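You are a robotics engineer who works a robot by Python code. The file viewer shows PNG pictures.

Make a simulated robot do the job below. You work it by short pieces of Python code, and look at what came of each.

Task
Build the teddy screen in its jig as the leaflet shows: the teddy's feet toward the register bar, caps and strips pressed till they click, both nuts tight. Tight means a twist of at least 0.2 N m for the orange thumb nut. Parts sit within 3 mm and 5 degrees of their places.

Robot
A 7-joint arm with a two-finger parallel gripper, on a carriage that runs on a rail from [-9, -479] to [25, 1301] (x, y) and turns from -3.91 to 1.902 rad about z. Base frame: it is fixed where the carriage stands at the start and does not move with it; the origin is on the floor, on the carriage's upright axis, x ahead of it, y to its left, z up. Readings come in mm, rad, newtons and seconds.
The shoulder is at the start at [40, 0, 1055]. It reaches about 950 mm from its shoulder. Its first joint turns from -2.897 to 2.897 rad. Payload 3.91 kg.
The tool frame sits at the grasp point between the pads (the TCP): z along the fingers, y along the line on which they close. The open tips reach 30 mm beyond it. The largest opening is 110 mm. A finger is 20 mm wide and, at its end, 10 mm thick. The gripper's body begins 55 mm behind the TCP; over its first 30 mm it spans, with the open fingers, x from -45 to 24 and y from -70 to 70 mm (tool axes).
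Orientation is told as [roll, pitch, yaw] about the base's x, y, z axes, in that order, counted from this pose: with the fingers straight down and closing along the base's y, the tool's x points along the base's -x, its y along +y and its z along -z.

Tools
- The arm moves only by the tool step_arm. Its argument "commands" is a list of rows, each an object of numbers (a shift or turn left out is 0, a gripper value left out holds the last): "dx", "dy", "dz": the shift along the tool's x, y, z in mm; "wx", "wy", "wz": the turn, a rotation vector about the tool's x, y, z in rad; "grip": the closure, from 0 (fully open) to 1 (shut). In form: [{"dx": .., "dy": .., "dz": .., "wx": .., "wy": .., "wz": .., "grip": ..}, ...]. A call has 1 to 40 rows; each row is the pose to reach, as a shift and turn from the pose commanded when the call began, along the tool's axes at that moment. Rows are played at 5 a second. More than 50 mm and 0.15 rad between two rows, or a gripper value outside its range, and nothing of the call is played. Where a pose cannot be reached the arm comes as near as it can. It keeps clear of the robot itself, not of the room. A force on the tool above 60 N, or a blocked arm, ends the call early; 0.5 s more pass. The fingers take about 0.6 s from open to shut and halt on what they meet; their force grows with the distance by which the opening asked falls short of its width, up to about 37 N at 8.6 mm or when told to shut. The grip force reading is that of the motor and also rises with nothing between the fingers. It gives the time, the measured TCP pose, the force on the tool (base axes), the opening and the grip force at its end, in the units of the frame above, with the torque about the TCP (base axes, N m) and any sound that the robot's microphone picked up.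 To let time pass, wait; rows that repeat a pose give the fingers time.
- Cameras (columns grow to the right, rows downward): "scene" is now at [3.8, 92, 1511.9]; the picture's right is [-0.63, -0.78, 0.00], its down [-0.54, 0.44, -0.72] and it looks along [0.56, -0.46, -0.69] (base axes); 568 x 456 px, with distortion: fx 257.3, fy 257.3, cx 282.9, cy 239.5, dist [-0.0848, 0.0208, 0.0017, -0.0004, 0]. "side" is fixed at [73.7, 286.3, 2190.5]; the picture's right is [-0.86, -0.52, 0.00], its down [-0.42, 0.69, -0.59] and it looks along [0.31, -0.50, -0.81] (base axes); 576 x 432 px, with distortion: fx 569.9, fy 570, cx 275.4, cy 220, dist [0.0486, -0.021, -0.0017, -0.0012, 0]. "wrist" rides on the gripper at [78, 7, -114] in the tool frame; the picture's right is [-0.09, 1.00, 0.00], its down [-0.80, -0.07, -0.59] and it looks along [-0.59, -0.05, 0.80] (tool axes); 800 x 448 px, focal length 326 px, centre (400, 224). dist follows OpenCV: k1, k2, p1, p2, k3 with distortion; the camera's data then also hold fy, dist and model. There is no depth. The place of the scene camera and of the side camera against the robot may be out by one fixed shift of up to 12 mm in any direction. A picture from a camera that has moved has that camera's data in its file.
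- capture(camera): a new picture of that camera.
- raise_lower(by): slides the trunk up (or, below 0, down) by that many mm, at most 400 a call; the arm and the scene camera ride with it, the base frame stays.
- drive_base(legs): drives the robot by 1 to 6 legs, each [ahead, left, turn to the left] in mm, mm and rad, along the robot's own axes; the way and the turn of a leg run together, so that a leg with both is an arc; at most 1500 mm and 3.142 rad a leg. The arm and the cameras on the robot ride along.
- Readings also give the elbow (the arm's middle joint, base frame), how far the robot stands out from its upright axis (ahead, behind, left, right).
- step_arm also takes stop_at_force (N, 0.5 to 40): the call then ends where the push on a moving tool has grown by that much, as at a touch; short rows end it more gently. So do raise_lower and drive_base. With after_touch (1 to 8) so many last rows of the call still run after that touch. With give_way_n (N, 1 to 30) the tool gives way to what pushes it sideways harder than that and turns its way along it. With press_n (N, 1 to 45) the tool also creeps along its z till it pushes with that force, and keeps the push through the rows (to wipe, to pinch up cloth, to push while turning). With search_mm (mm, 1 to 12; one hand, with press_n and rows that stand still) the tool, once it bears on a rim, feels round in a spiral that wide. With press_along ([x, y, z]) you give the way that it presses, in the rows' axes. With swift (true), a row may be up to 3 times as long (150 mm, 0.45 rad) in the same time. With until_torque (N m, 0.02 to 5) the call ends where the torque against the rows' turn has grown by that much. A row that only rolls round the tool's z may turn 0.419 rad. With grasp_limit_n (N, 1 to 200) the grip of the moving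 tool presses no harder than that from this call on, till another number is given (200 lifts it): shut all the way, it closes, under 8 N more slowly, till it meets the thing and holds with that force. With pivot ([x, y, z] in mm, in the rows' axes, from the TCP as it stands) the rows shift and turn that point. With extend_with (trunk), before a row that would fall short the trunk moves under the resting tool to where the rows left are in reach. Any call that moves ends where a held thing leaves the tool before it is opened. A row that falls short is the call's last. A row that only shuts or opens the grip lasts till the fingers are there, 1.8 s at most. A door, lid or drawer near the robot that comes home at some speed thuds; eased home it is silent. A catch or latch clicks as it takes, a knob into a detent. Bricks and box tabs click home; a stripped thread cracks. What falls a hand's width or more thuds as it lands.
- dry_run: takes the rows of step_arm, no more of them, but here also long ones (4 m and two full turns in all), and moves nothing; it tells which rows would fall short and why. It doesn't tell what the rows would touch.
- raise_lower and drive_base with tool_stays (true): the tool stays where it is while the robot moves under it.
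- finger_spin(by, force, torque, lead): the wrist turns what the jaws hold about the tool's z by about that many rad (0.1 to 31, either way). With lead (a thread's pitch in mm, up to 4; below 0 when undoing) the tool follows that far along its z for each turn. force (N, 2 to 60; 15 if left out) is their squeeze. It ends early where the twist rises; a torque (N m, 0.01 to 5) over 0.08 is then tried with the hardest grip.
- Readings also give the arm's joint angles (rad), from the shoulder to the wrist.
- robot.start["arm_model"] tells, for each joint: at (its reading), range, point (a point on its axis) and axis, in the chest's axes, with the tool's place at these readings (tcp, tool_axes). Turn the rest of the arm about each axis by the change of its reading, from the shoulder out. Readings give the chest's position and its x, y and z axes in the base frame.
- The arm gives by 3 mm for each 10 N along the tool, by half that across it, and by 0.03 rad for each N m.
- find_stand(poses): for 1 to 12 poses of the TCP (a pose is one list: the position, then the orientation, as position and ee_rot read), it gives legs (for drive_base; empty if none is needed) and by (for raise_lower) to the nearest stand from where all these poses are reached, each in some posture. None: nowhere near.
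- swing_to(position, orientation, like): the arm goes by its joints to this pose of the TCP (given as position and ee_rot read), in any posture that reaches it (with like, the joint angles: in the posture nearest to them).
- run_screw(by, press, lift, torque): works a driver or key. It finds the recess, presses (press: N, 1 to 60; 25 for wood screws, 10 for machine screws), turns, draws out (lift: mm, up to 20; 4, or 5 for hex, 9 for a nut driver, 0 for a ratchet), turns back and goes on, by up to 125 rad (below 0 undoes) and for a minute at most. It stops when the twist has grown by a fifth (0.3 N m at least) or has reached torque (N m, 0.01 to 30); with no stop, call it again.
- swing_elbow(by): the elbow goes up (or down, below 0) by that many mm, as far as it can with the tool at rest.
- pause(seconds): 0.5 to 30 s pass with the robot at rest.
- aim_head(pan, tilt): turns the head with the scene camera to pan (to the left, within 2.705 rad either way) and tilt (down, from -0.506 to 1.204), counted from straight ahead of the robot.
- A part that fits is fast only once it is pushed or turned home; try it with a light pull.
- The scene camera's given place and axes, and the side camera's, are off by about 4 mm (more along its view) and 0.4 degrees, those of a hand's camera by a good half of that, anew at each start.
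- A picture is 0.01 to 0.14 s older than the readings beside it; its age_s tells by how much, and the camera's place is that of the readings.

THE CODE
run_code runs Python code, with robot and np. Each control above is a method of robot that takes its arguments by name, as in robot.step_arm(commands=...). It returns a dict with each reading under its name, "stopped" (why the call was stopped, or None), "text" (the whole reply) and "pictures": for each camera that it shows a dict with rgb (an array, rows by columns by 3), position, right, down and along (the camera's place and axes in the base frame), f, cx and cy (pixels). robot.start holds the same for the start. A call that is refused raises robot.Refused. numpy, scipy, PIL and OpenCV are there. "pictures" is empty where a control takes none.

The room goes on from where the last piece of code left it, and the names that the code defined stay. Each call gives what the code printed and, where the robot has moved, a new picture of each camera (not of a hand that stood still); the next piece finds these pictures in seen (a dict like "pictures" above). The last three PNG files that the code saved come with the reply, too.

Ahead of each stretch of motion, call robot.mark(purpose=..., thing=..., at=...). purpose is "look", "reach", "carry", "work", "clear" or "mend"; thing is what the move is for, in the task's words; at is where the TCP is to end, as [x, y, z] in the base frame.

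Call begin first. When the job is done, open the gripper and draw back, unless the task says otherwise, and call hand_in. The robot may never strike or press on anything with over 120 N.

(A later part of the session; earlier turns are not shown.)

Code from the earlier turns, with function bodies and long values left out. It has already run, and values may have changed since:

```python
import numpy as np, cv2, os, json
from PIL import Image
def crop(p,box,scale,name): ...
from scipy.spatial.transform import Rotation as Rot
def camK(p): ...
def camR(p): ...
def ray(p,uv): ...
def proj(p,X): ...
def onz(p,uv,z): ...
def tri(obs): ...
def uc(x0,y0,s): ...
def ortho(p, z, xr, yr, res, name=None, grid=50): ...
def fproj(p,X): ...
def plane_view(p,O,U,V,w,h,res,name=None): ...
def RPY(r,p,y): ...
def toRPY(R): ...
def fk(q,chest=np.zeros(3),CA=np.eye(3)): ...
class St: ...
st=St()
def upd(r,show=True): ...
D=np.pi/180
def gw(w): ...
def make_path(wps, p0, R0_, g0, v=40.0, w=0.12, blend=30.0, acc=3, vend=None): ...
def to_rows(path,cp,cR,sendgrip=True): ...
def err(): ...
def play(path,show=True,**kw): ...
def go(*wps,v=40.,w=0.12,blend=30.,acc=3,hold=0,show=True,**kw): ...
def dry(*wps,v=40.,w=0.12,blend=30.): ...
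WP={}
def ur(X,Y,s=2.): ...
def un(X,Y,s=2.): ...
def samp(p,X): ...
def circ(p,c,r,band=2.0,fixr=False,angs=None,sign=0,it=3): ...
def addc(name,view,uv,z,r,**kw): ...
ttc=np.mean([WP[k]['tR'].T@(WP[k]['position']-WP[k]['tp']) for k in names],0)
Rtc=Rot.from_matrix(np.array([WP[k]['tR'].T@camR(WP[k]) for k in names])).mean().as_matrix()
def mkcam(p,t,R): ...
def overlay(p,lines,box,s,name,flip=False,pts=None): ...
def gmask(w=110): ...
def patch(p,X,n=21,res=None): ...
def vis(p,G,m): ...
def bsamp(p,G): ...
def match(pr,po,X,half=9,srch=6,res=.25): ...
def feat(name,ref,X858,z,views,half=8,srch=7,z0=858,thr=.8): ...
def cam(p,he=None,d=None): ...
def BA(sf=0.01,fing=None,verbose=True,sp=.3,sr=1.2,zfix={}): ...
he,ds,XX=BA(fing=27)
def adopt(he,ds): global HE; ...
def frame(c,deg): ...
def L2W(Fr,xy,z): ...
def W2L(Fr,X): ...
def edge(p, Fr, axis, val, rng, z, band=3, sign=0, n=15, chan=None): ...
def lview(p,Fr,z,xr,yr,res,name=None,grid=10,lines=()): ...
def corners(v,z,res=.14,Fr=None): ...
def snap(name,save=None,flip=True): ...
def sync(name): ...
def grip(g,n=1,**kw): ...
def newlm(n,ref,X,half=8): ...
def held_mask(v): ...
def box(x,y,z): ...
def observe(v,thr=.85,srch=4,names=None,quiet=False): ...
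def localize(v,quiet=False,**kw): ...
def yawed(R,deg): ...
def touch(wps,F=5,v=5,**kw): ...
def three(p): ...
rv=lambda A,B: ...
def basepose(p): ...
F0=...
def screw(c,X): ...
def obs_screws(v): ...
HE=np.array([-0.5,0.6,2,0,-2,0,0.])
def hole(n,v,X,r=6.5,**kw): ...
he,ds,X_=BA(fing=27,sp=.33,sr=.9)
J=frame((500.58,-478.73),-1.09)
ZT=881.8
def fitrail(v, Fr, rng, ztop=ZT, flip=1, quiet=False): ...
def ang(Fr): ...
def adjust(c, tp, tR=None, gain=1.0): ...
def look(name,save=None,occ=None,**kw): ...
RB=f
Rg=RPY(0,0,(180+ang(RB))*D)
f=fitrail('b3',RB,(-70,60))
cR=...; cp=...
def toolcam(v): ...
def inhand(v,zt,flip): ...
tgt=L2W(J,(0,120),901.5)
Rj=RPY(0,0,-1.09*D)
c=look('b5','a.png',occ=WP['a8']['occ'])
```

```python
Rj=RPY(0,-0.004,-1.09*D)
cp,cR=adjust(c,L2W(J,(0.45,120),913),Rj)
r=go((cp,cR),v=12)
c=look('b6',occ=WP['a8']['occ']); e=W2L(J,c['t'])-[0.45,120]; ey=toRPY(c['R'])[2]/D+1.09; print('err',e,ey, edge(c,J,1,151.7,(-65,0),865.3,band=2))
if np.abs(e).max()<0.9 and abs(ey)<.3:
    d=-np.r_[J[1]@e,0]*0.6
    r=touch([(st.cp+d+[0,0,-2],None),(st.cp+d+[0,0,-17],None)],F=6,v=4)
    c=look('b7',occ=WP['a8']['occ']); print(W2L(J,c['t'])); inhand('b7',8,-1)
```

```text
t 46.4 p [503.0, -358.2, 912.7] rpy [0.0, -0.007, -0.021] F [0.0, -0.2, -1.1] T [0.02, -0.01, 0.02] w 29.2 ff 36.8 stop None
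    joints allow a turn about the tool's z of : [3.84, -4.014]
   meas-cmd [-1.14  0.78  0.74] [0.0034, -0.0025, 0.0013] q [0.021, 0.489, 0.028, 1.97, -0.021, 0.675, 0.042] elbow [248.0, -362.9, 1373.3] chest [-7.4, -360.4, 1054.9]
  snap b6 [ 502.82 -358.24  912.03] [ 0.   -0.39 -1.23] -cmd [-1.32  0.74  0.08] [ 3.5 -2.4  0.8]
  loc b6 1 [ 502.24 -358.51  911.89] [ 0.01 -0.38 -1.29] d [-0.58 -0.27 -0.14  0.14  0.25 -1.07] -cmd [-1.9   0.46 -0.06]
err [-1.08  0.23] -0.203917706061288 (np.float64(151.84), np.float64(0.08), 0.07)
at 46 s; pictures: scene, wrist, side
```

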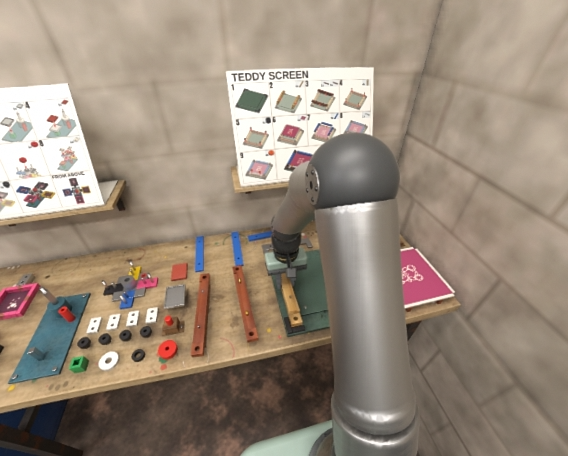

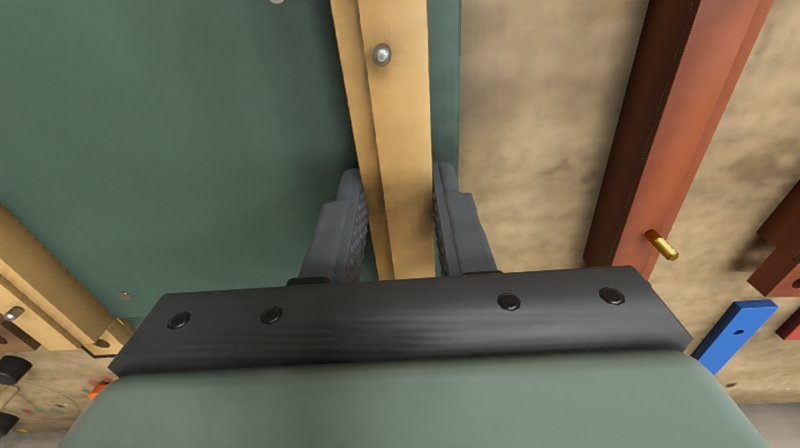

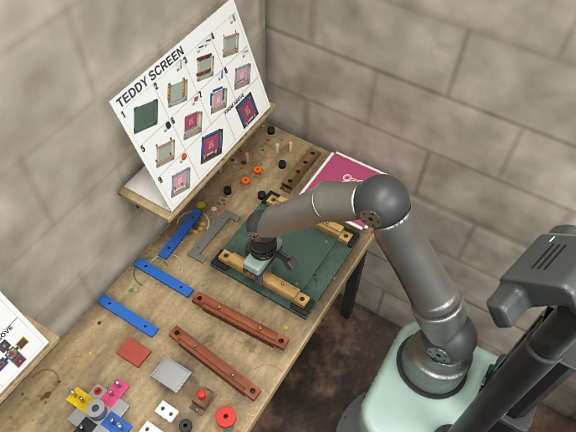

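```python
WP['b6']['d']=np.zeros(6); c=cam('b6')
print(circ(c,XX['s1'],4.1,band=1.5,fixr=True,angs=np.linspace(-60,60,25)*D,sign=-1),XX['s1'])
r=touch([(st.cp+[0.6,-0.1,-2],None),(st.cp+[0.6,-0.1,-17],None)],F=6,v=4)
c=look('b7',occ=WP['a8']['occ']); print(W2L(J,c['t'])); inhand('b7',8,-1)
```

```text
(array([ 422.37, -397.14,  870.94]), 4.1, np.float64(0.10277567428227197)) [ 422.19 -397.3   870.94]
t 47.9 p [503.6, -358.0, 901.7] rpy [0.0, -0.001, -0.024] F [0.2, -0.3, -0.1] T [-0.01, 0.03, 0.01] w 29.2 ff 37.1 stop stopped in row 5: the force on the tool changed by as much as was asked; the commanded pose now lies on the row's line, as far along as the tool got
    joints allow a turn about the tool's z of : [3.84, -4.014]
    stopped in row 5 : the force on the tool changed by as much as was asked; the commanded pose now lies on the row's line, as far along as the tool got
  snap b7 [ 504.14 -358.62  901.81] [-0.08 -0.09 -1.35] -cmd [ 0.54 -0.62  0.11] [ 2.1  2.9 -1.3]
  loc b7 1 [ 503.85 -358.85  901.84] [-0.09 -0.09 -1.39] d [-0.29 -0.23  0.03 -0.11  0.05 -0.62] -cmd [ 0.25 -0.85  0.14]
[  0.99 119.92]
b7 in hand: stud [60.72 -0.22  6.5 ] 2.38 y@45 -0.07 slope -0.07 width 29.94
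at 48 s; pictures: scene, wrist, side
```

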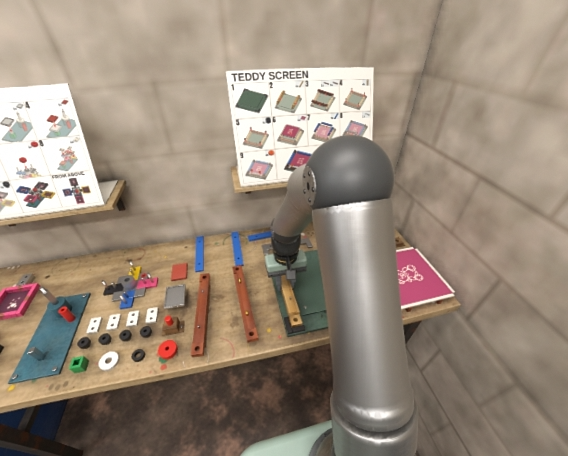

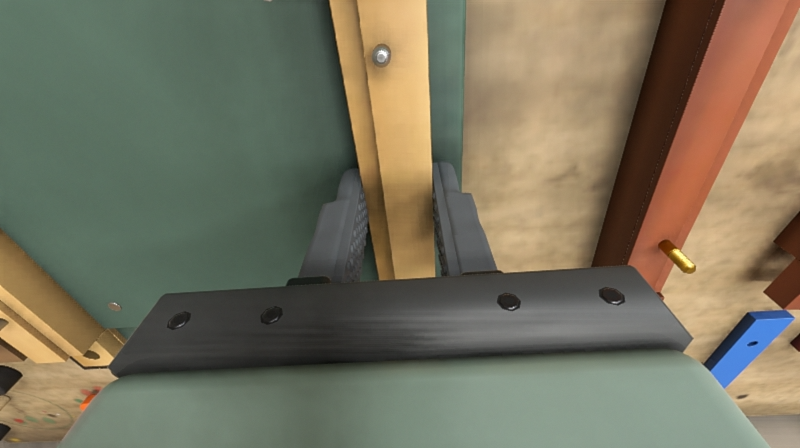

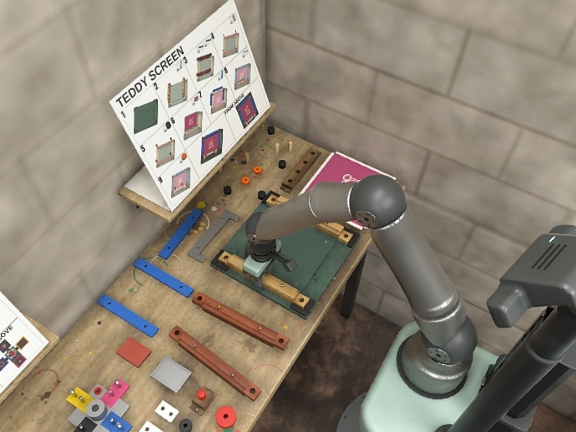

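```python
dA=XX['rAf']-XX['rAn']; RA=frame((XX['rAf']+XX['rAn'])/2,np.arctan2(dA[1],dA[0])/D); print(RA[0],ang(RA),np.linalg.norm(dA))
RBr=fitrail('b2',frame((481.7,-102.4),-6.1),(50,100)); print(W2L(RBr,XX['rBf']))
def sideview(v,Fr,yloc,xr,zr,res=.1):
    c=cam(v); xs=np.arange(xr[0],xr[1],res); zs=np.arange(zr[1],zr[0],-res); Xg,Zg=np.meshgrid(xs,zs)
    G=L2W(Fr,np.stack([Xg,np.full_like(Xg,yloc)],-1),0); G[...,2]=Zg
    im=np.clip(bsamp(c,G)*1.8,0,255).astype(np.uint8)
    for gx in range(int(np.ceil(xr[0]/5)*5),int(xr[1]),5):
        cv2.putText(im,str(gx),(int((gx-xr[0])/res)-12,12),0,.4,(0,255,255),1)
        for gz in range(int(np.ceil(zr[0]/5)*5),int(zr[1]),5):
            cv2.drawMarker(im,(int((gx-xr[0])/res),int((zr[1]-gz)/res)),(0,255,255),cv2.MARKER_CROSS,5,1); cv2.putText(im,str(gz),(0,int((zr[1]-gz)/res)),0,.4,(0,255,255),1)
    return im
ims=[sideview(v,RBr,-15,(85,140),(845,890)) for v in ('a7','b4')]+[sideview('a3',RBr,-15,(85,140),(845,890))]
ims2=[sideview('b5',RA,-15,(85,140),(845,890)),sideview('a1',RA,-15,(-140,-85),(845,890)),sideview('a1',RBr,-15,(-140,-85),(845,890))]
Image.fromarray(np.vstack([np.hstack(ims),np.hstack(ims2)])).save('a.png')
rd=st.r; t,R,pts_,ax_=fk(rd['joint angles'],np.array(rd['chest position']),np.array(rd['chest axes']).T); print(pts_)
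def circ3(c,r,n): 
    n=n/np.linalg.norm(n); u=np.cross(n,[0.1,0.2,1]);u/=np.linalg.norm(u);w=np.cross(n,u); return [c+r*(np.cos(a)*u+np.sin(a)*w) for a in np.linspace(0,2*np.pi,40)]
a=overlay(seen['side'],[circ3(pts_[5],40,pts_[5]-seen['side']['position'])],(225,185,345,295),7,None)
b=overlay(seen['scene'],[circ3(pts_[5],40,pts_[5]-seen['scene']['position'])],(240,180,360,290),7,None)
Image.fromarray(np.hstack([a,b])).save('b.png')
```

```text
[ 489.84 -226.82] 1.8828629331169922 239.93609834164644
b2 rail [ 481.65 -102.86] -5.93 [-14.51, 0.01, 0.09, 14.51, -0.03, 0.09]
[119.99   0.07]
[[  32.5  -360.24  894.8 ]
 [  32.5  -360.24 1054.8 ]
 [  88.43 -361.18 1154.14]
 [ 251.9  -363.13 1367.3 ]
 [ 352.62 -361.95 1299.88]
 [ 503.43 -359.18 1107.09]
 [ 503.63 -359.34 1037.09]]
at 48 s; pictures: a.png, b.png
```

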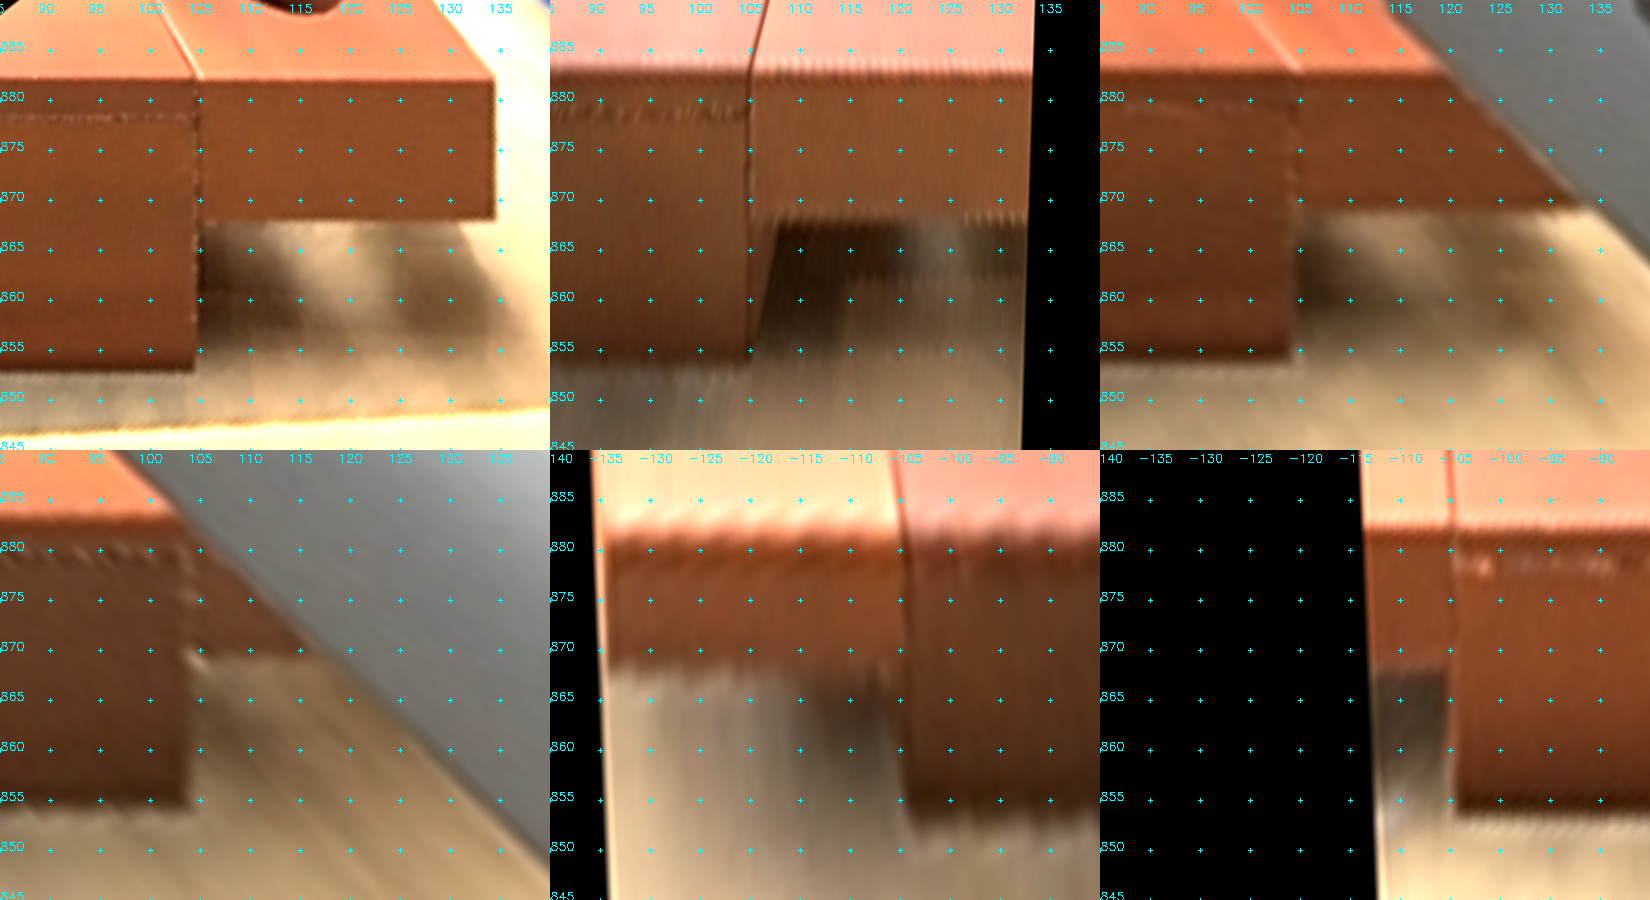

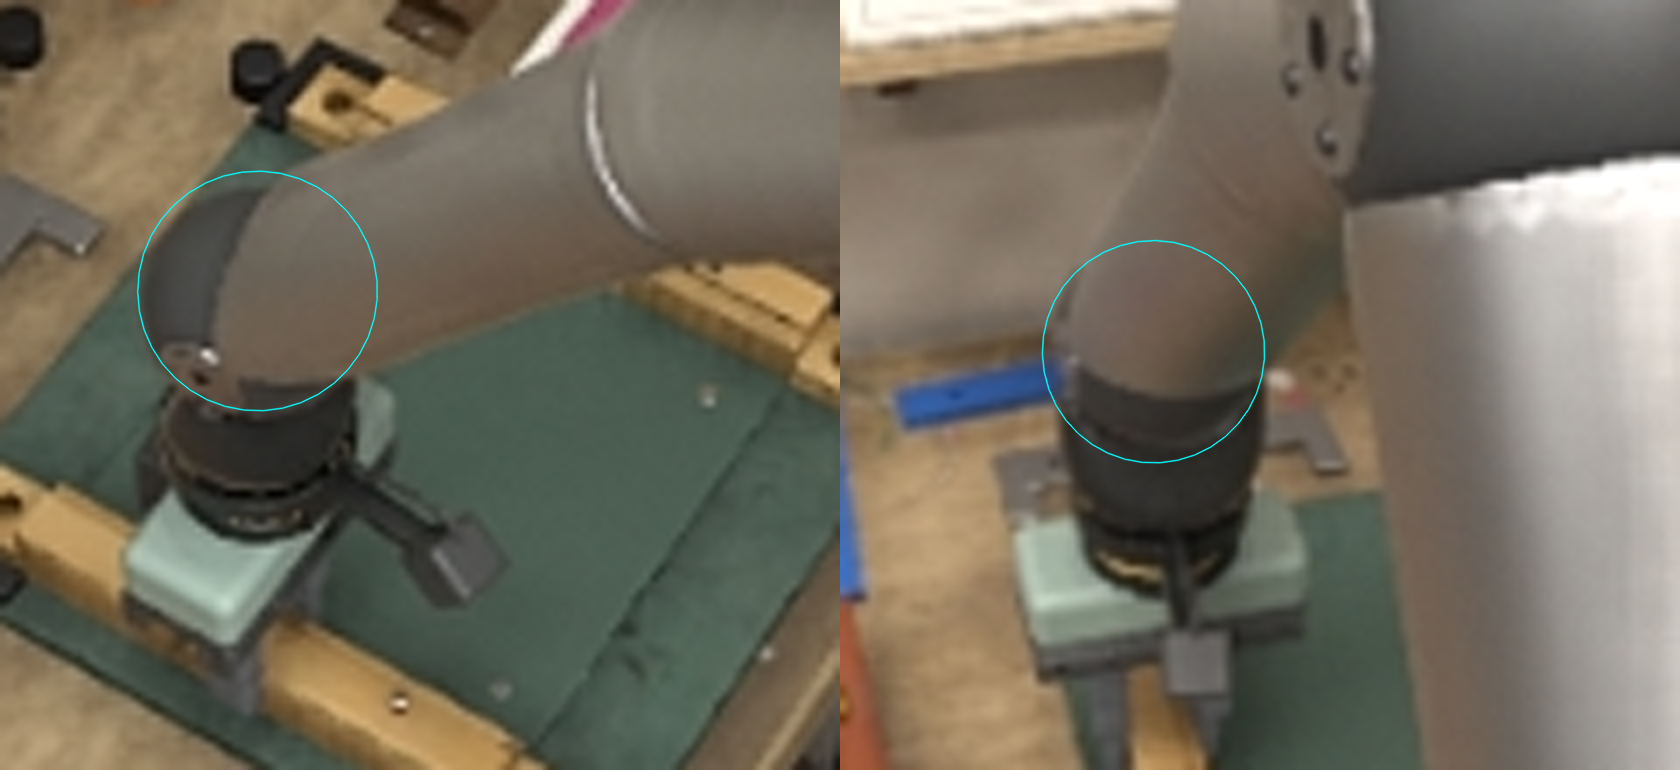

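```python
robot.mark(purpose='work',thing='second pine rail',at=[504,-357.5,902])
st.cR=RPY(0,-0.004,-1.09*D-0.002)
r=go((st.cp+[0,2.2,0],yawed(st.cR,0.2)),v=3,acc=1)
c=look('b8',occ=WP['a8']['occ']); print(W2L(J,c['t']),edge(c,J,1,151.7,(-65,0),865.3,band=2))
robot.mark(purpose='clear',thing='second pine rail',at=[504,-358,950])
r=go((st.cp+[0,-0.8,0],None,gw(44)),v=3,acc=1)
robot.mark(purpose='reach',thing='red rail with brass studs',at=[490,-227,890])
Rg=RPY(0,0,ang(RA)*D)
r=go((st.cp+[0,0,55],None),(L2W(RA,(-10,-10),975),Rg,gw(48)),(L2W(RA,(0,0),935),Rg),blend=30)
c=look('c1','a.png')
f=fitrail('c1',RA,(-70,60)); print(W2L(f,c['t']))
lview('c1',f,ZT,(-100,130),(-30,30),.2,'b.png')
```

```text
t 48.7 p [505.5, -357.3, 903.4] rpy [-0.003, 0.003, -0.02] F [-3.6, -0.6, 0.6] T [-0.02, -0.06, -0.11] w 29.2 ff 37.0 stop None
    joints allow a turn about the tool's z of : [3.84, -4.014]
   meas-cmd [ 1.9 -1.5  1.7] [-0.0029, 0.0071, -0.0025] q [0.014, 0.515, 0.024, 1.962, -0.026, 0.667, 0.047] elbow [252.3, -361.1, 1367.3] chest [-7.7, -360.4, 1054.9]
  snap b8 [ 504.15 -357.5   902.58] [-0.2   0.15 -1.08] -cmd [ 0.55 -1.7   0.88] [-3.4  6.6 -1.2]
  loc b8 1 [ 504.03 -357.61  902.6 ] [-0.21  0.15 -1.09] d [-0.12 -0.11  0.03 -0.07  0.01 -0.27] -cmd [ 0.43 -1.81  0.9 ]
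[  1.15 121.16] (np.float64(151.58), np.float64(-0.07), 0.09)
t 49.3 p [504.6, -358.0, 901.5] rpy [-0.003, 0.001, -0.02] F [-0.1, 0.7, -0.2] T [-0.01, 0.01, 0.01] w 43.9 ff 0.0 stop None
    joints allow a turn about the tool's z of : [3.84, -4.014]
   meas-cmd [ 1.  -1.4 -0.2] [-0.0029, 0.0051, -0.0025] q [0.014, 0.515, 0.024, 1.96, -0.026, 0.667, 0.047] elbow [252.3, -361.1, 1367.3] chest [-7.5, -360.3, 1054.9]
t 51.6 p [491.8, -226.8, 936.8] rpy [-0.002, 0.003, 0.031] F [-0.6, -0.2, -0.1] T [0.0, 0.01, -0.02] w 48.3 ff 0.0 stop None
    joints allow a turn about the tool's z of : [3.665, -4.189]
   meas-cmd [1.96 0.02 1.8 ] [-0.0021, 0.0029, -0.0019] q [-0.215, 0.466, 0.079, 1.925, -0.054, 0.757, 0.295] elbow [229.7, -311.0, 1377.9] chest [-7.6, -360.3, 1054.9]
  snap c1 [ 491.09 -227.76  936.03] [-0.18  0.2   1.78] -cmd [ 1.25 -0.94  1.03] [-3.2  3.5 -1.8]
  loc c1 2 [ 490.87 -228.5   935.54] [-0.16  0.2   1.69] d [-0.22 -0.74 -0.49  0.3  -0.05 -1.54] -cmd [ 1.02 -1.68  0.54]
c1 rail [ 489.86 -227.37] 1.69 [-14.9, -0.04, 0.1, 14.9, 0.03, 0.07]
[ 0.97 -1.15]
at 52 s; pictures: scene, wrist, side, a.png, b.png
```

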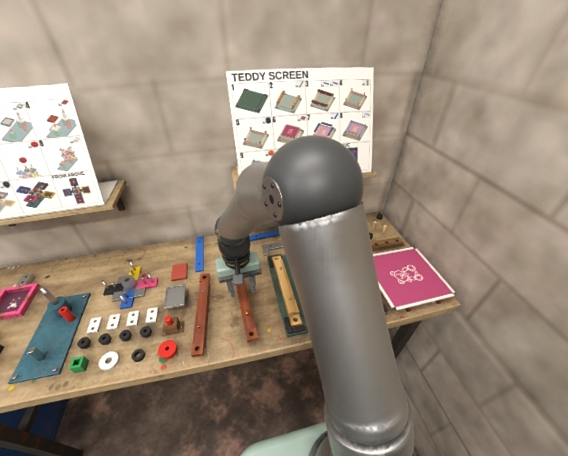

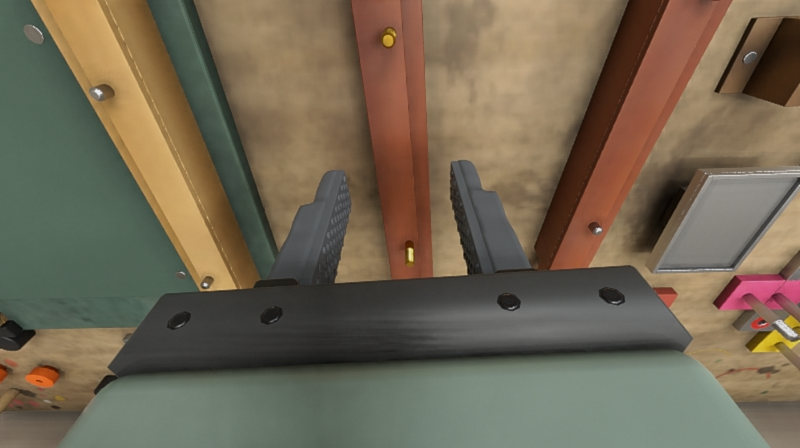

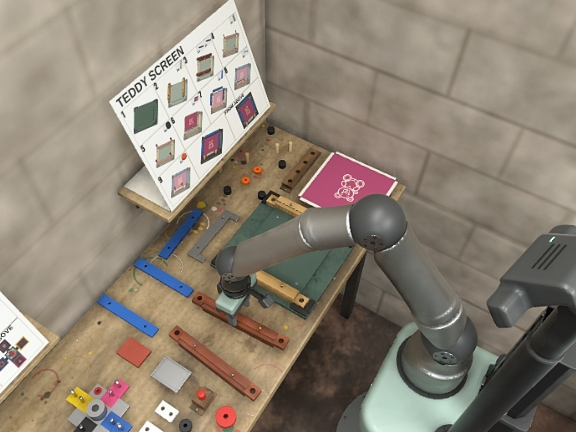

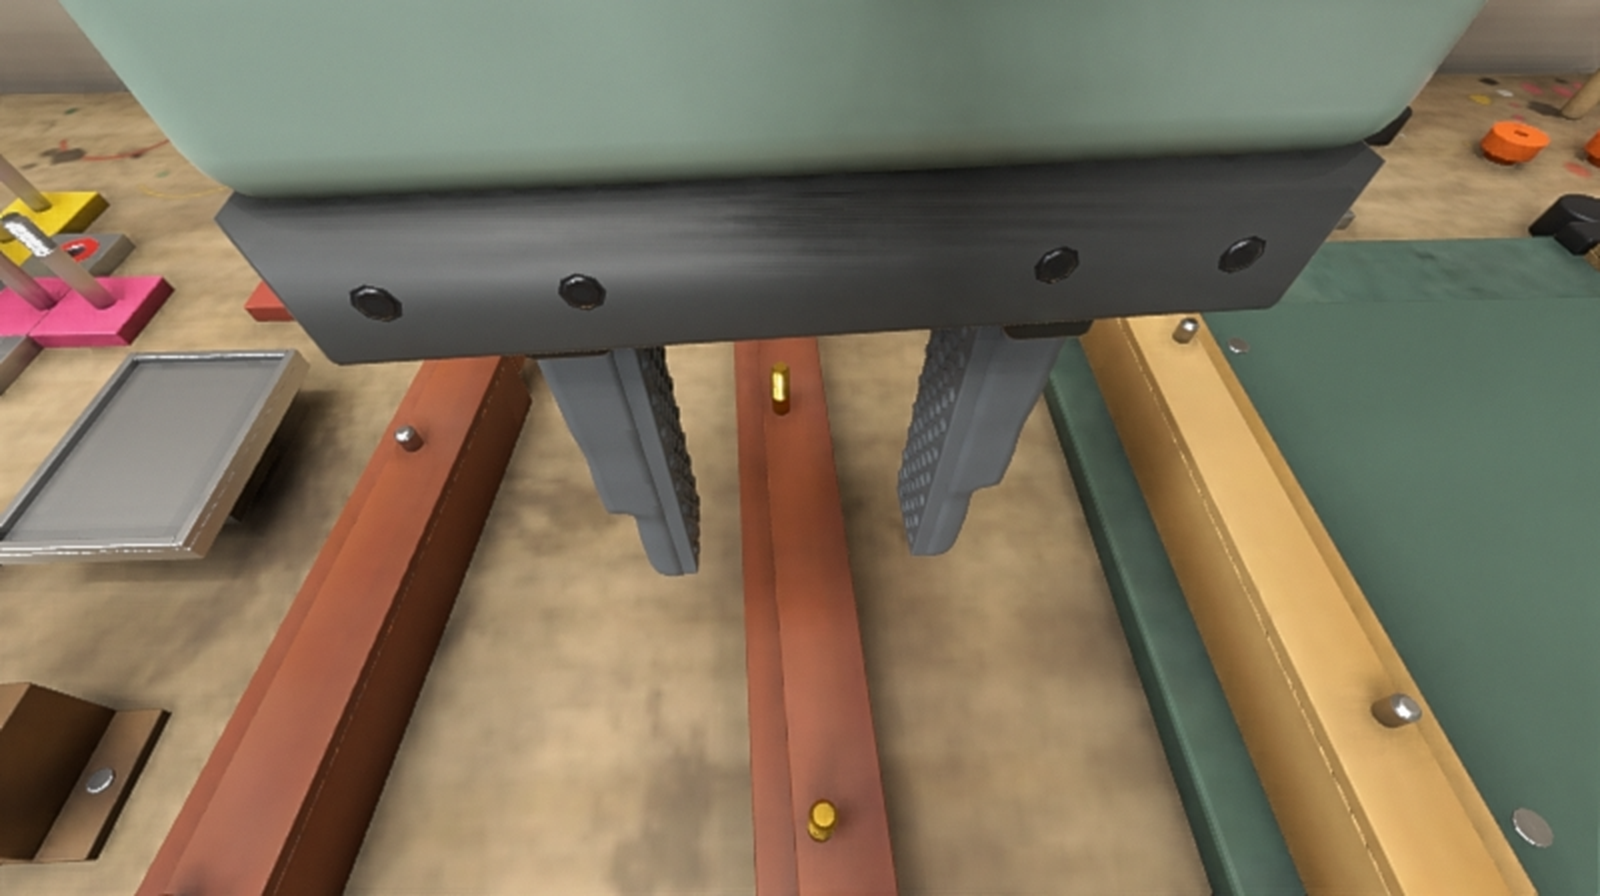

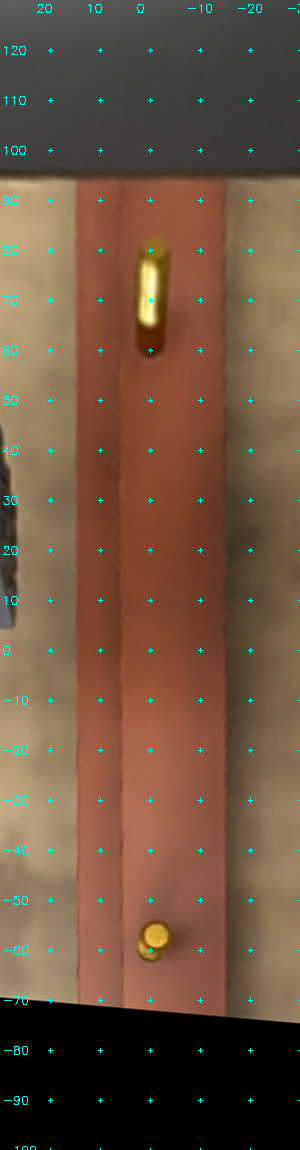

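```python
cp,cR=adjust(c,L2W(f,(0.4,0),890),RPY(0,0,ang(f)*D))
r=go((cp,cR),v=20)
assert abs(r['ft_force'][2])<4
r=grip(1.0); c=look('c2',occ=WP['a8']['occ']); print(W2L(f,c['t']),W2L(RA,c['t'])); inhand('c2',8,1)
q=toolcam('c2'); a=lview(q,F0,8,(40,75),(-20,20),.05,grid=5)
assert 27<r['gripper_width']<31
tgt=L2W(J,(-120,0),902); Rj=RPY(0,0,-91.09*D)
robot.mark(purpose='carry',thing='red rail with brass studs',at=tgt.round(1).tolist())
r=go((st.cp+[0,0,80],None),(tgt+[0,0,75],Rj),(tgt+[0,0,40],Rj),blend=30,w=.14)
c=look('c3','a.png',occ=WP['a8']['occ']); print(W2L(J,c['t'])); inhand('c3',8,1)
Image.fromarray(np.hstack([a,lview(toolcam('c3'),F0,8,(40,75),(-20,20),.05,grid=5)])).save('b.png')
```

```text
t 53.0 p [489.6, -227.1, 889.6] rpy [-0.002, -0.001, 0.034] F [0.2, 0.2, -0.1] T [0.0, 0.01, -0.02] w 48.3 ff 0.1 stop None
    joints allow a turn about the tool's z of : [3.665, -4.189]
   meas-cmd [ 0.36 -1.41  0.14] [-0.0049, 0.0024, 0.0011] q [-0.223, 0.545, 0.072, 1.957, -0.063, 0.641, 0.304] elbow [256.7, -307.5, 1361.4] chest [-7.5, -360.2, 1054.9]
t 53.6 p [489.6, -227.2, 889.6] rpy [-0.002, -0.001, 0.034] F [0.0, 1.1, 0.9] T [-0.04, 0.07, -0.01] w 29.5 ff 37.0 stop None
    mean force : [0.0, 0.06, 0.05]
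    joints allow a turn about the tool's z of : [3.665, -4.189]
   meas-cmd [ 0.36 -1.51  0.14] [-0.0049, 0.0024, 0.0011] q [-0.223, 0.545, 0.072, 1.957, -0.063, 0.641, 0.304] elbow [256.7, -307.5, 1361.4] chest [-7.5, -360.3, 1054.9]
  snap c2 [ 488.95 -227.47  889.5 ] [-0.03 -0.07  1.9 ] -cmd [-0.29 -1.79  0.04] [-3.5  2.2  0.3]
  loc c2 0 [ 488.95 -227.47  889.5 ] [-0.03 -0.07  1.9 ] d None -cmd [-0.29 -1.79  0.04]
[-0.92 -0.07] [-0.92 -0.62]
c2 in hand: stud [58.69  0.26  6.5 ] 1.98 y@45 0.07 slope 0.02 width 29.85
t 57.4 p [380.5, -477.3, 942.5] rpy [-0.007, -0.006, -1.591] F [0.6, 0.8, -1.0] T [0.01, -0.01, 0.02] w 29.5 ff 36.5 stop None
    joints allow a turn about the tool's z of : [2.793, -5.411]
   meas-cmd [-0.1  -0.85  0.5 ] [-0.0059, 0.0071, -0.0012] q [0.007, 0.246, -0.347, 2.279, 0.127, 0.635, 1.145] elbow [158.5, -371.3, 1415.8] chest [-7.5, -360.4, 1054.9]
  snap c3 [ 379.94 -477.56  941.87] [ -0.29  -0.37 -91.19] -cmd [-0.66 -1.12 -0.13] [-6.3  5.2 -1.8]
  loc c3 1 [ 379.9  -477.63  941.88] [ -0.29  -0.37 -91.2 ] d [-0.04 -0.06  0.01 -0.04  0.01 -0.14] -cmd [-0.7  -1.18 -0.12]
[-120.68   -1.19]
c3 in hand: stud [59.33  0.25  6.5 ] 2.44 y@45 -0.25 slope -0.27 width 29.89
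at 57 s; pictures: scene, wrist, side, a.png, b.png
```

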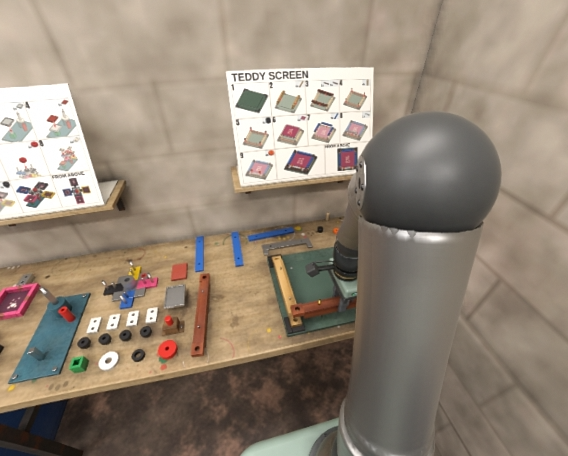

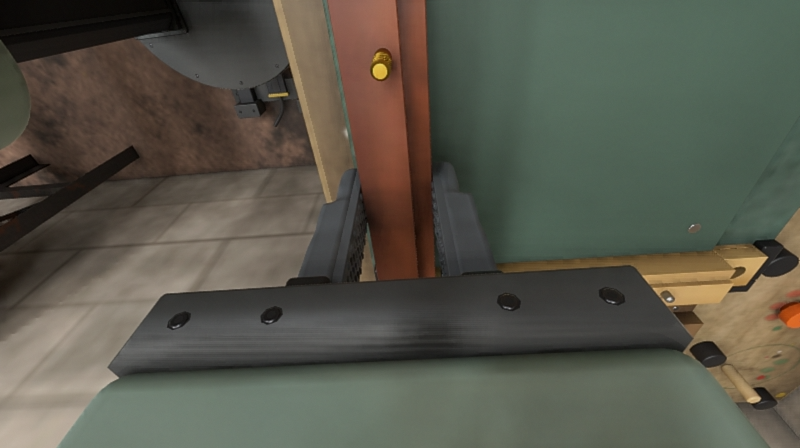

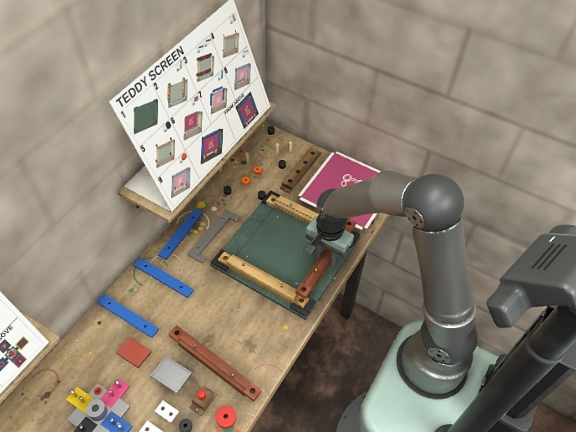

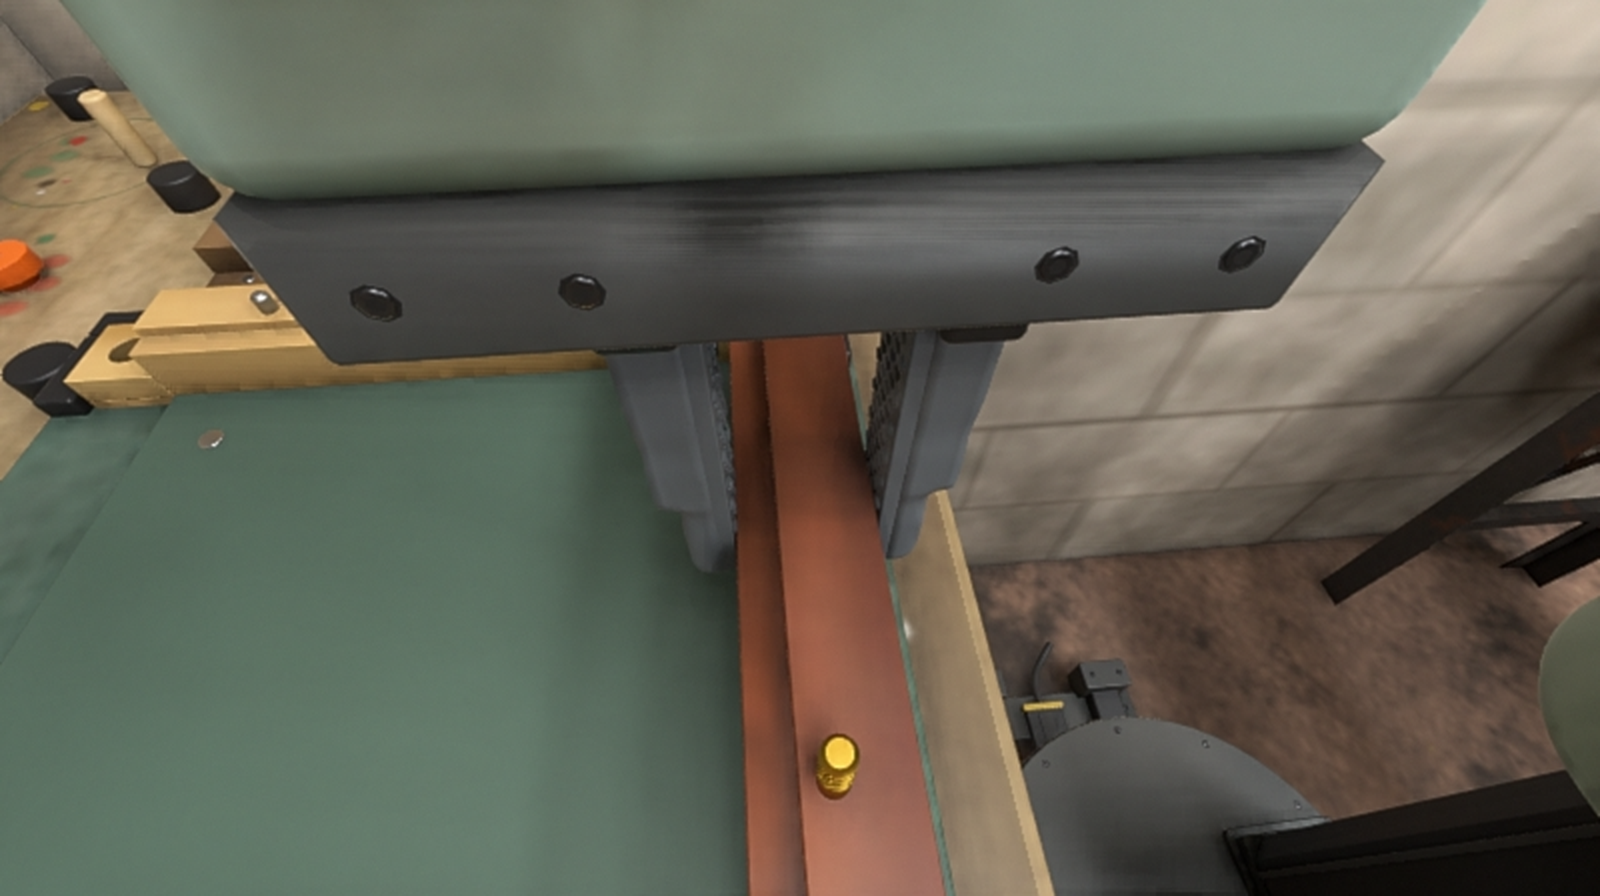

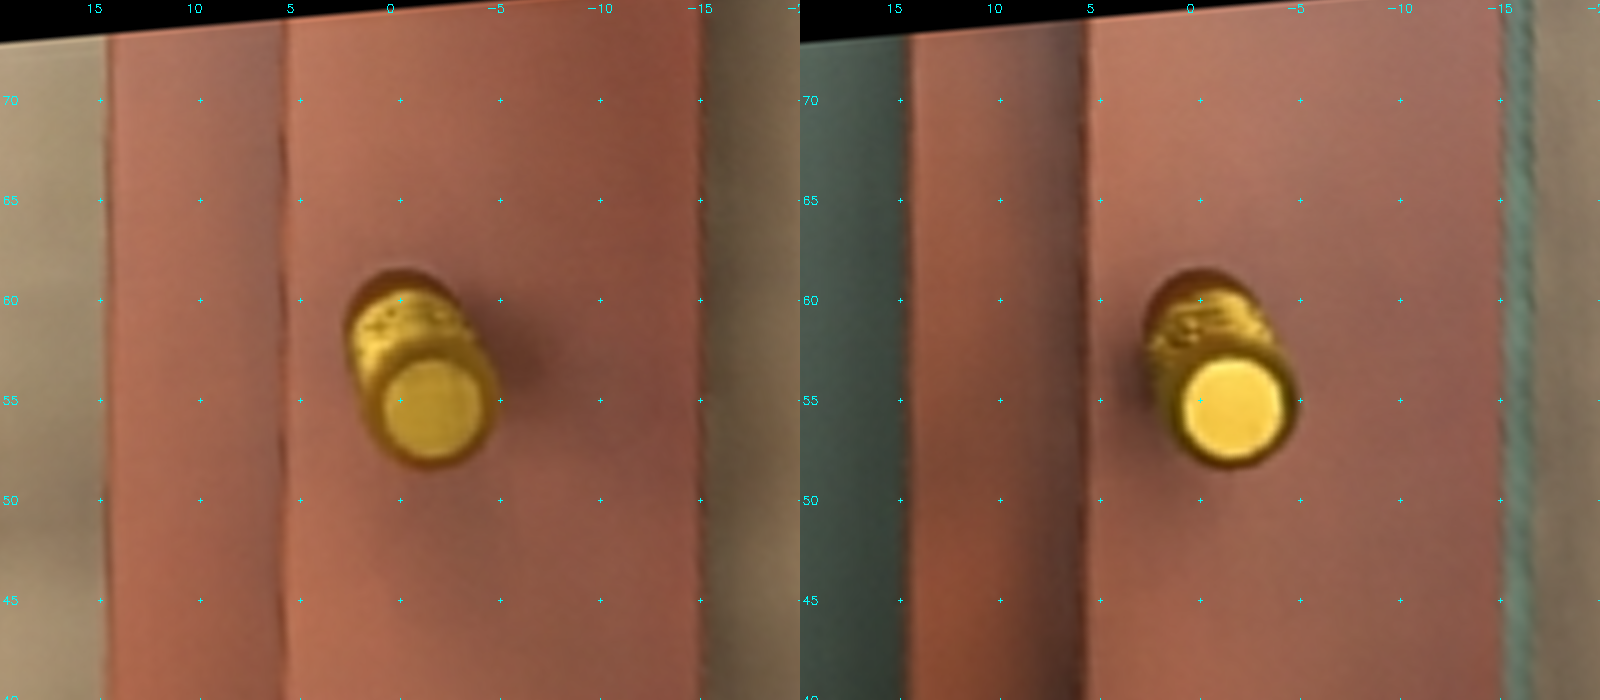

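```python
tl=np.array([-120.2,1.95])
cp,cR=adjust(c,L2W(J,tl,919.5),Rj)
r=go((cp+[0,0,12],cR),(cp,cR),v=12,blend=5)
c=look('c4','a.png',occ=WP['a8']['occ']); e=W2L(J,c['t'])-tl; ey=toRPY(c['R'])[2]/D+91.09; print('err',e,ey,edge(c,J,0,-151.7,(10,65),865.3,band=1.5))
```

```text
t 58.7 p [381.7, -474.5, 920.9] rpy [0.006, 0.002, -1.593] F [0.3, 0.6, -0.9] T [0.02, 0.03, -0.02] w 29.5 ff 37.2 stop None
    joints allow a turn about the tool's z of : [2.793, -5.411]
   meas-cmd [ 0.56 -1.19  1.28] [-0.0044, -0.0008, -0.0051] q [0.028, 0.295, -0.323, 2.297, 0.178, 0.564, 1.105] elbow [177.5, -375.3, 1407.5] chest [-7.5, -360.4, 1054.9]
  snap c4 [ 381.43 -474.57  920.34] [  0.37   0.04 -91.22] -cmd [ 0.29 -1.26  0.72] [-5.8 -1.2 -4.3]
  loc c4 1 [ 381.56 -474.55  920.47] [  0.38   0.03 -91.22] d [ 0.13  0.02  0.13 -0.09 -0.27  0.13] -cmd [ 0.42 -1.24  0.85]
err [ 1.13 -0.04] -0.126309323035656 (np.float64(-151.66), np.float64(0.05), 0.09)
at 59 s; pictures: scene, wrist, side, a.png
```

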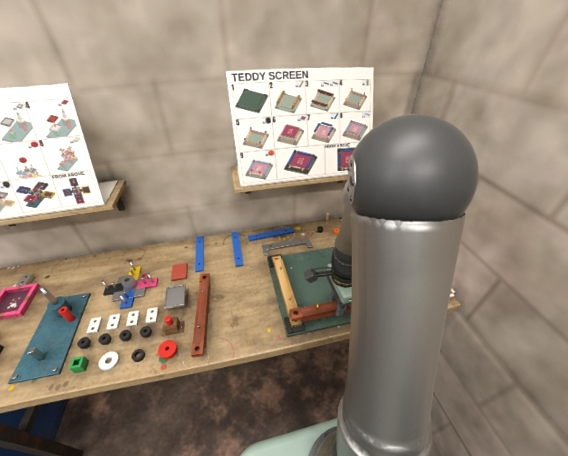

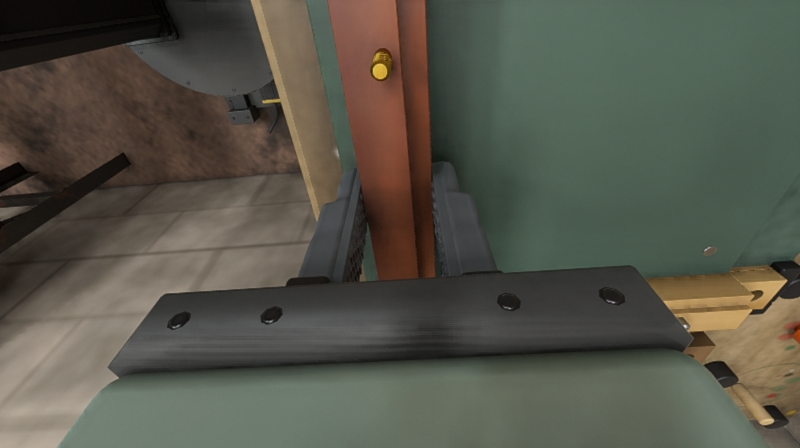

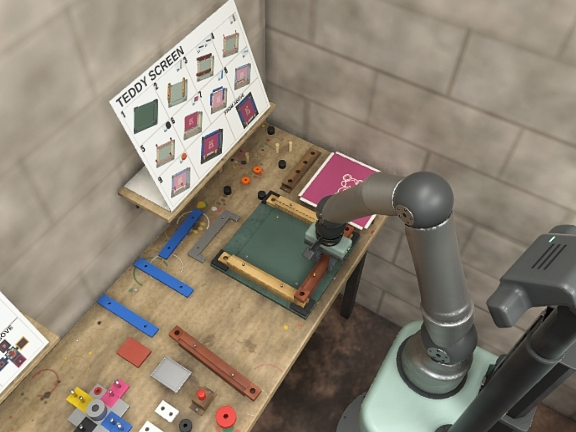

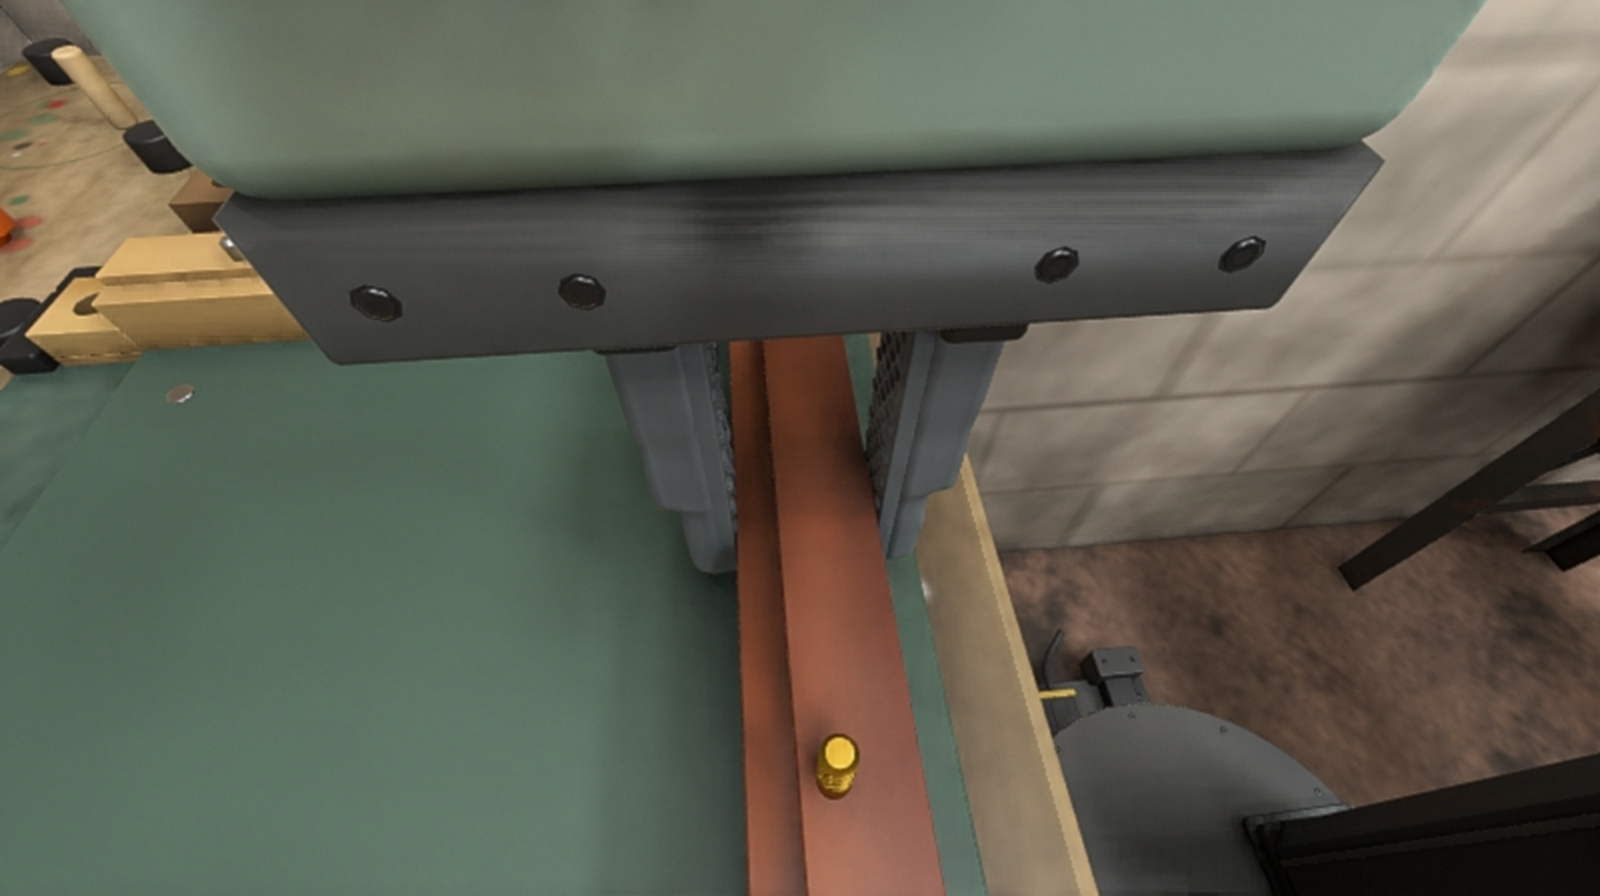

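```python
r=touch([(st.cp+[-1.2,0,-2],None),(st.cp+[-1.2,0,-24],None)],F=6,v=4)
c=look('c5',occ=WP['a8']['occ']); print(W2L(J,c['t']),edge(c,J,0,-151.7,(10,65),865.3,band=1.5)); inhand('c5',8,1)
```

```text
t 60.2 p [382.5, -474.7, 908.1] rpy [0.005, -0.009, -1.591] F [0.1, 1.4, 1.0] T [-0.25, -0.05, -0.05] w 29.5 ff 36.6 stop stopped in row 5: the force on the tool changed by as much as was asked; the commanded pose now lies on the row's line, as far along as the tool got
    joints allow a turn about the tool's z of : [2.793, -5.411]
    stopped in row 5 : the force on the tool changed by as much as was asked; the commanded pose now lies on the row's line, as far along as the tool got
  snap c5 [ 381.3  -474.86  909.03] [  0.28  -0.41 -91.16] -cmd [-1.2  -0.16  0.93] [-13.7   0.5  -3.1]
  loc c5 1 [ 381.37 -475.03  909.31] [  0.31  -0.43 -91.17] d [ 0.07 -0.17  0.28 -0.24 -0.47 -0.23] -cmd [-1.13 -0.33  1.21]
[-119.26    1.43] (np.float64(-151.06), np.float64(-0.02), 0.04)
c5 in hand: stud [59.66  0.38  6.5 ] 2.91 y@45 0.02 slope -0.01 width 29.17
at 60 s; pictures: scene, wrist, side
```

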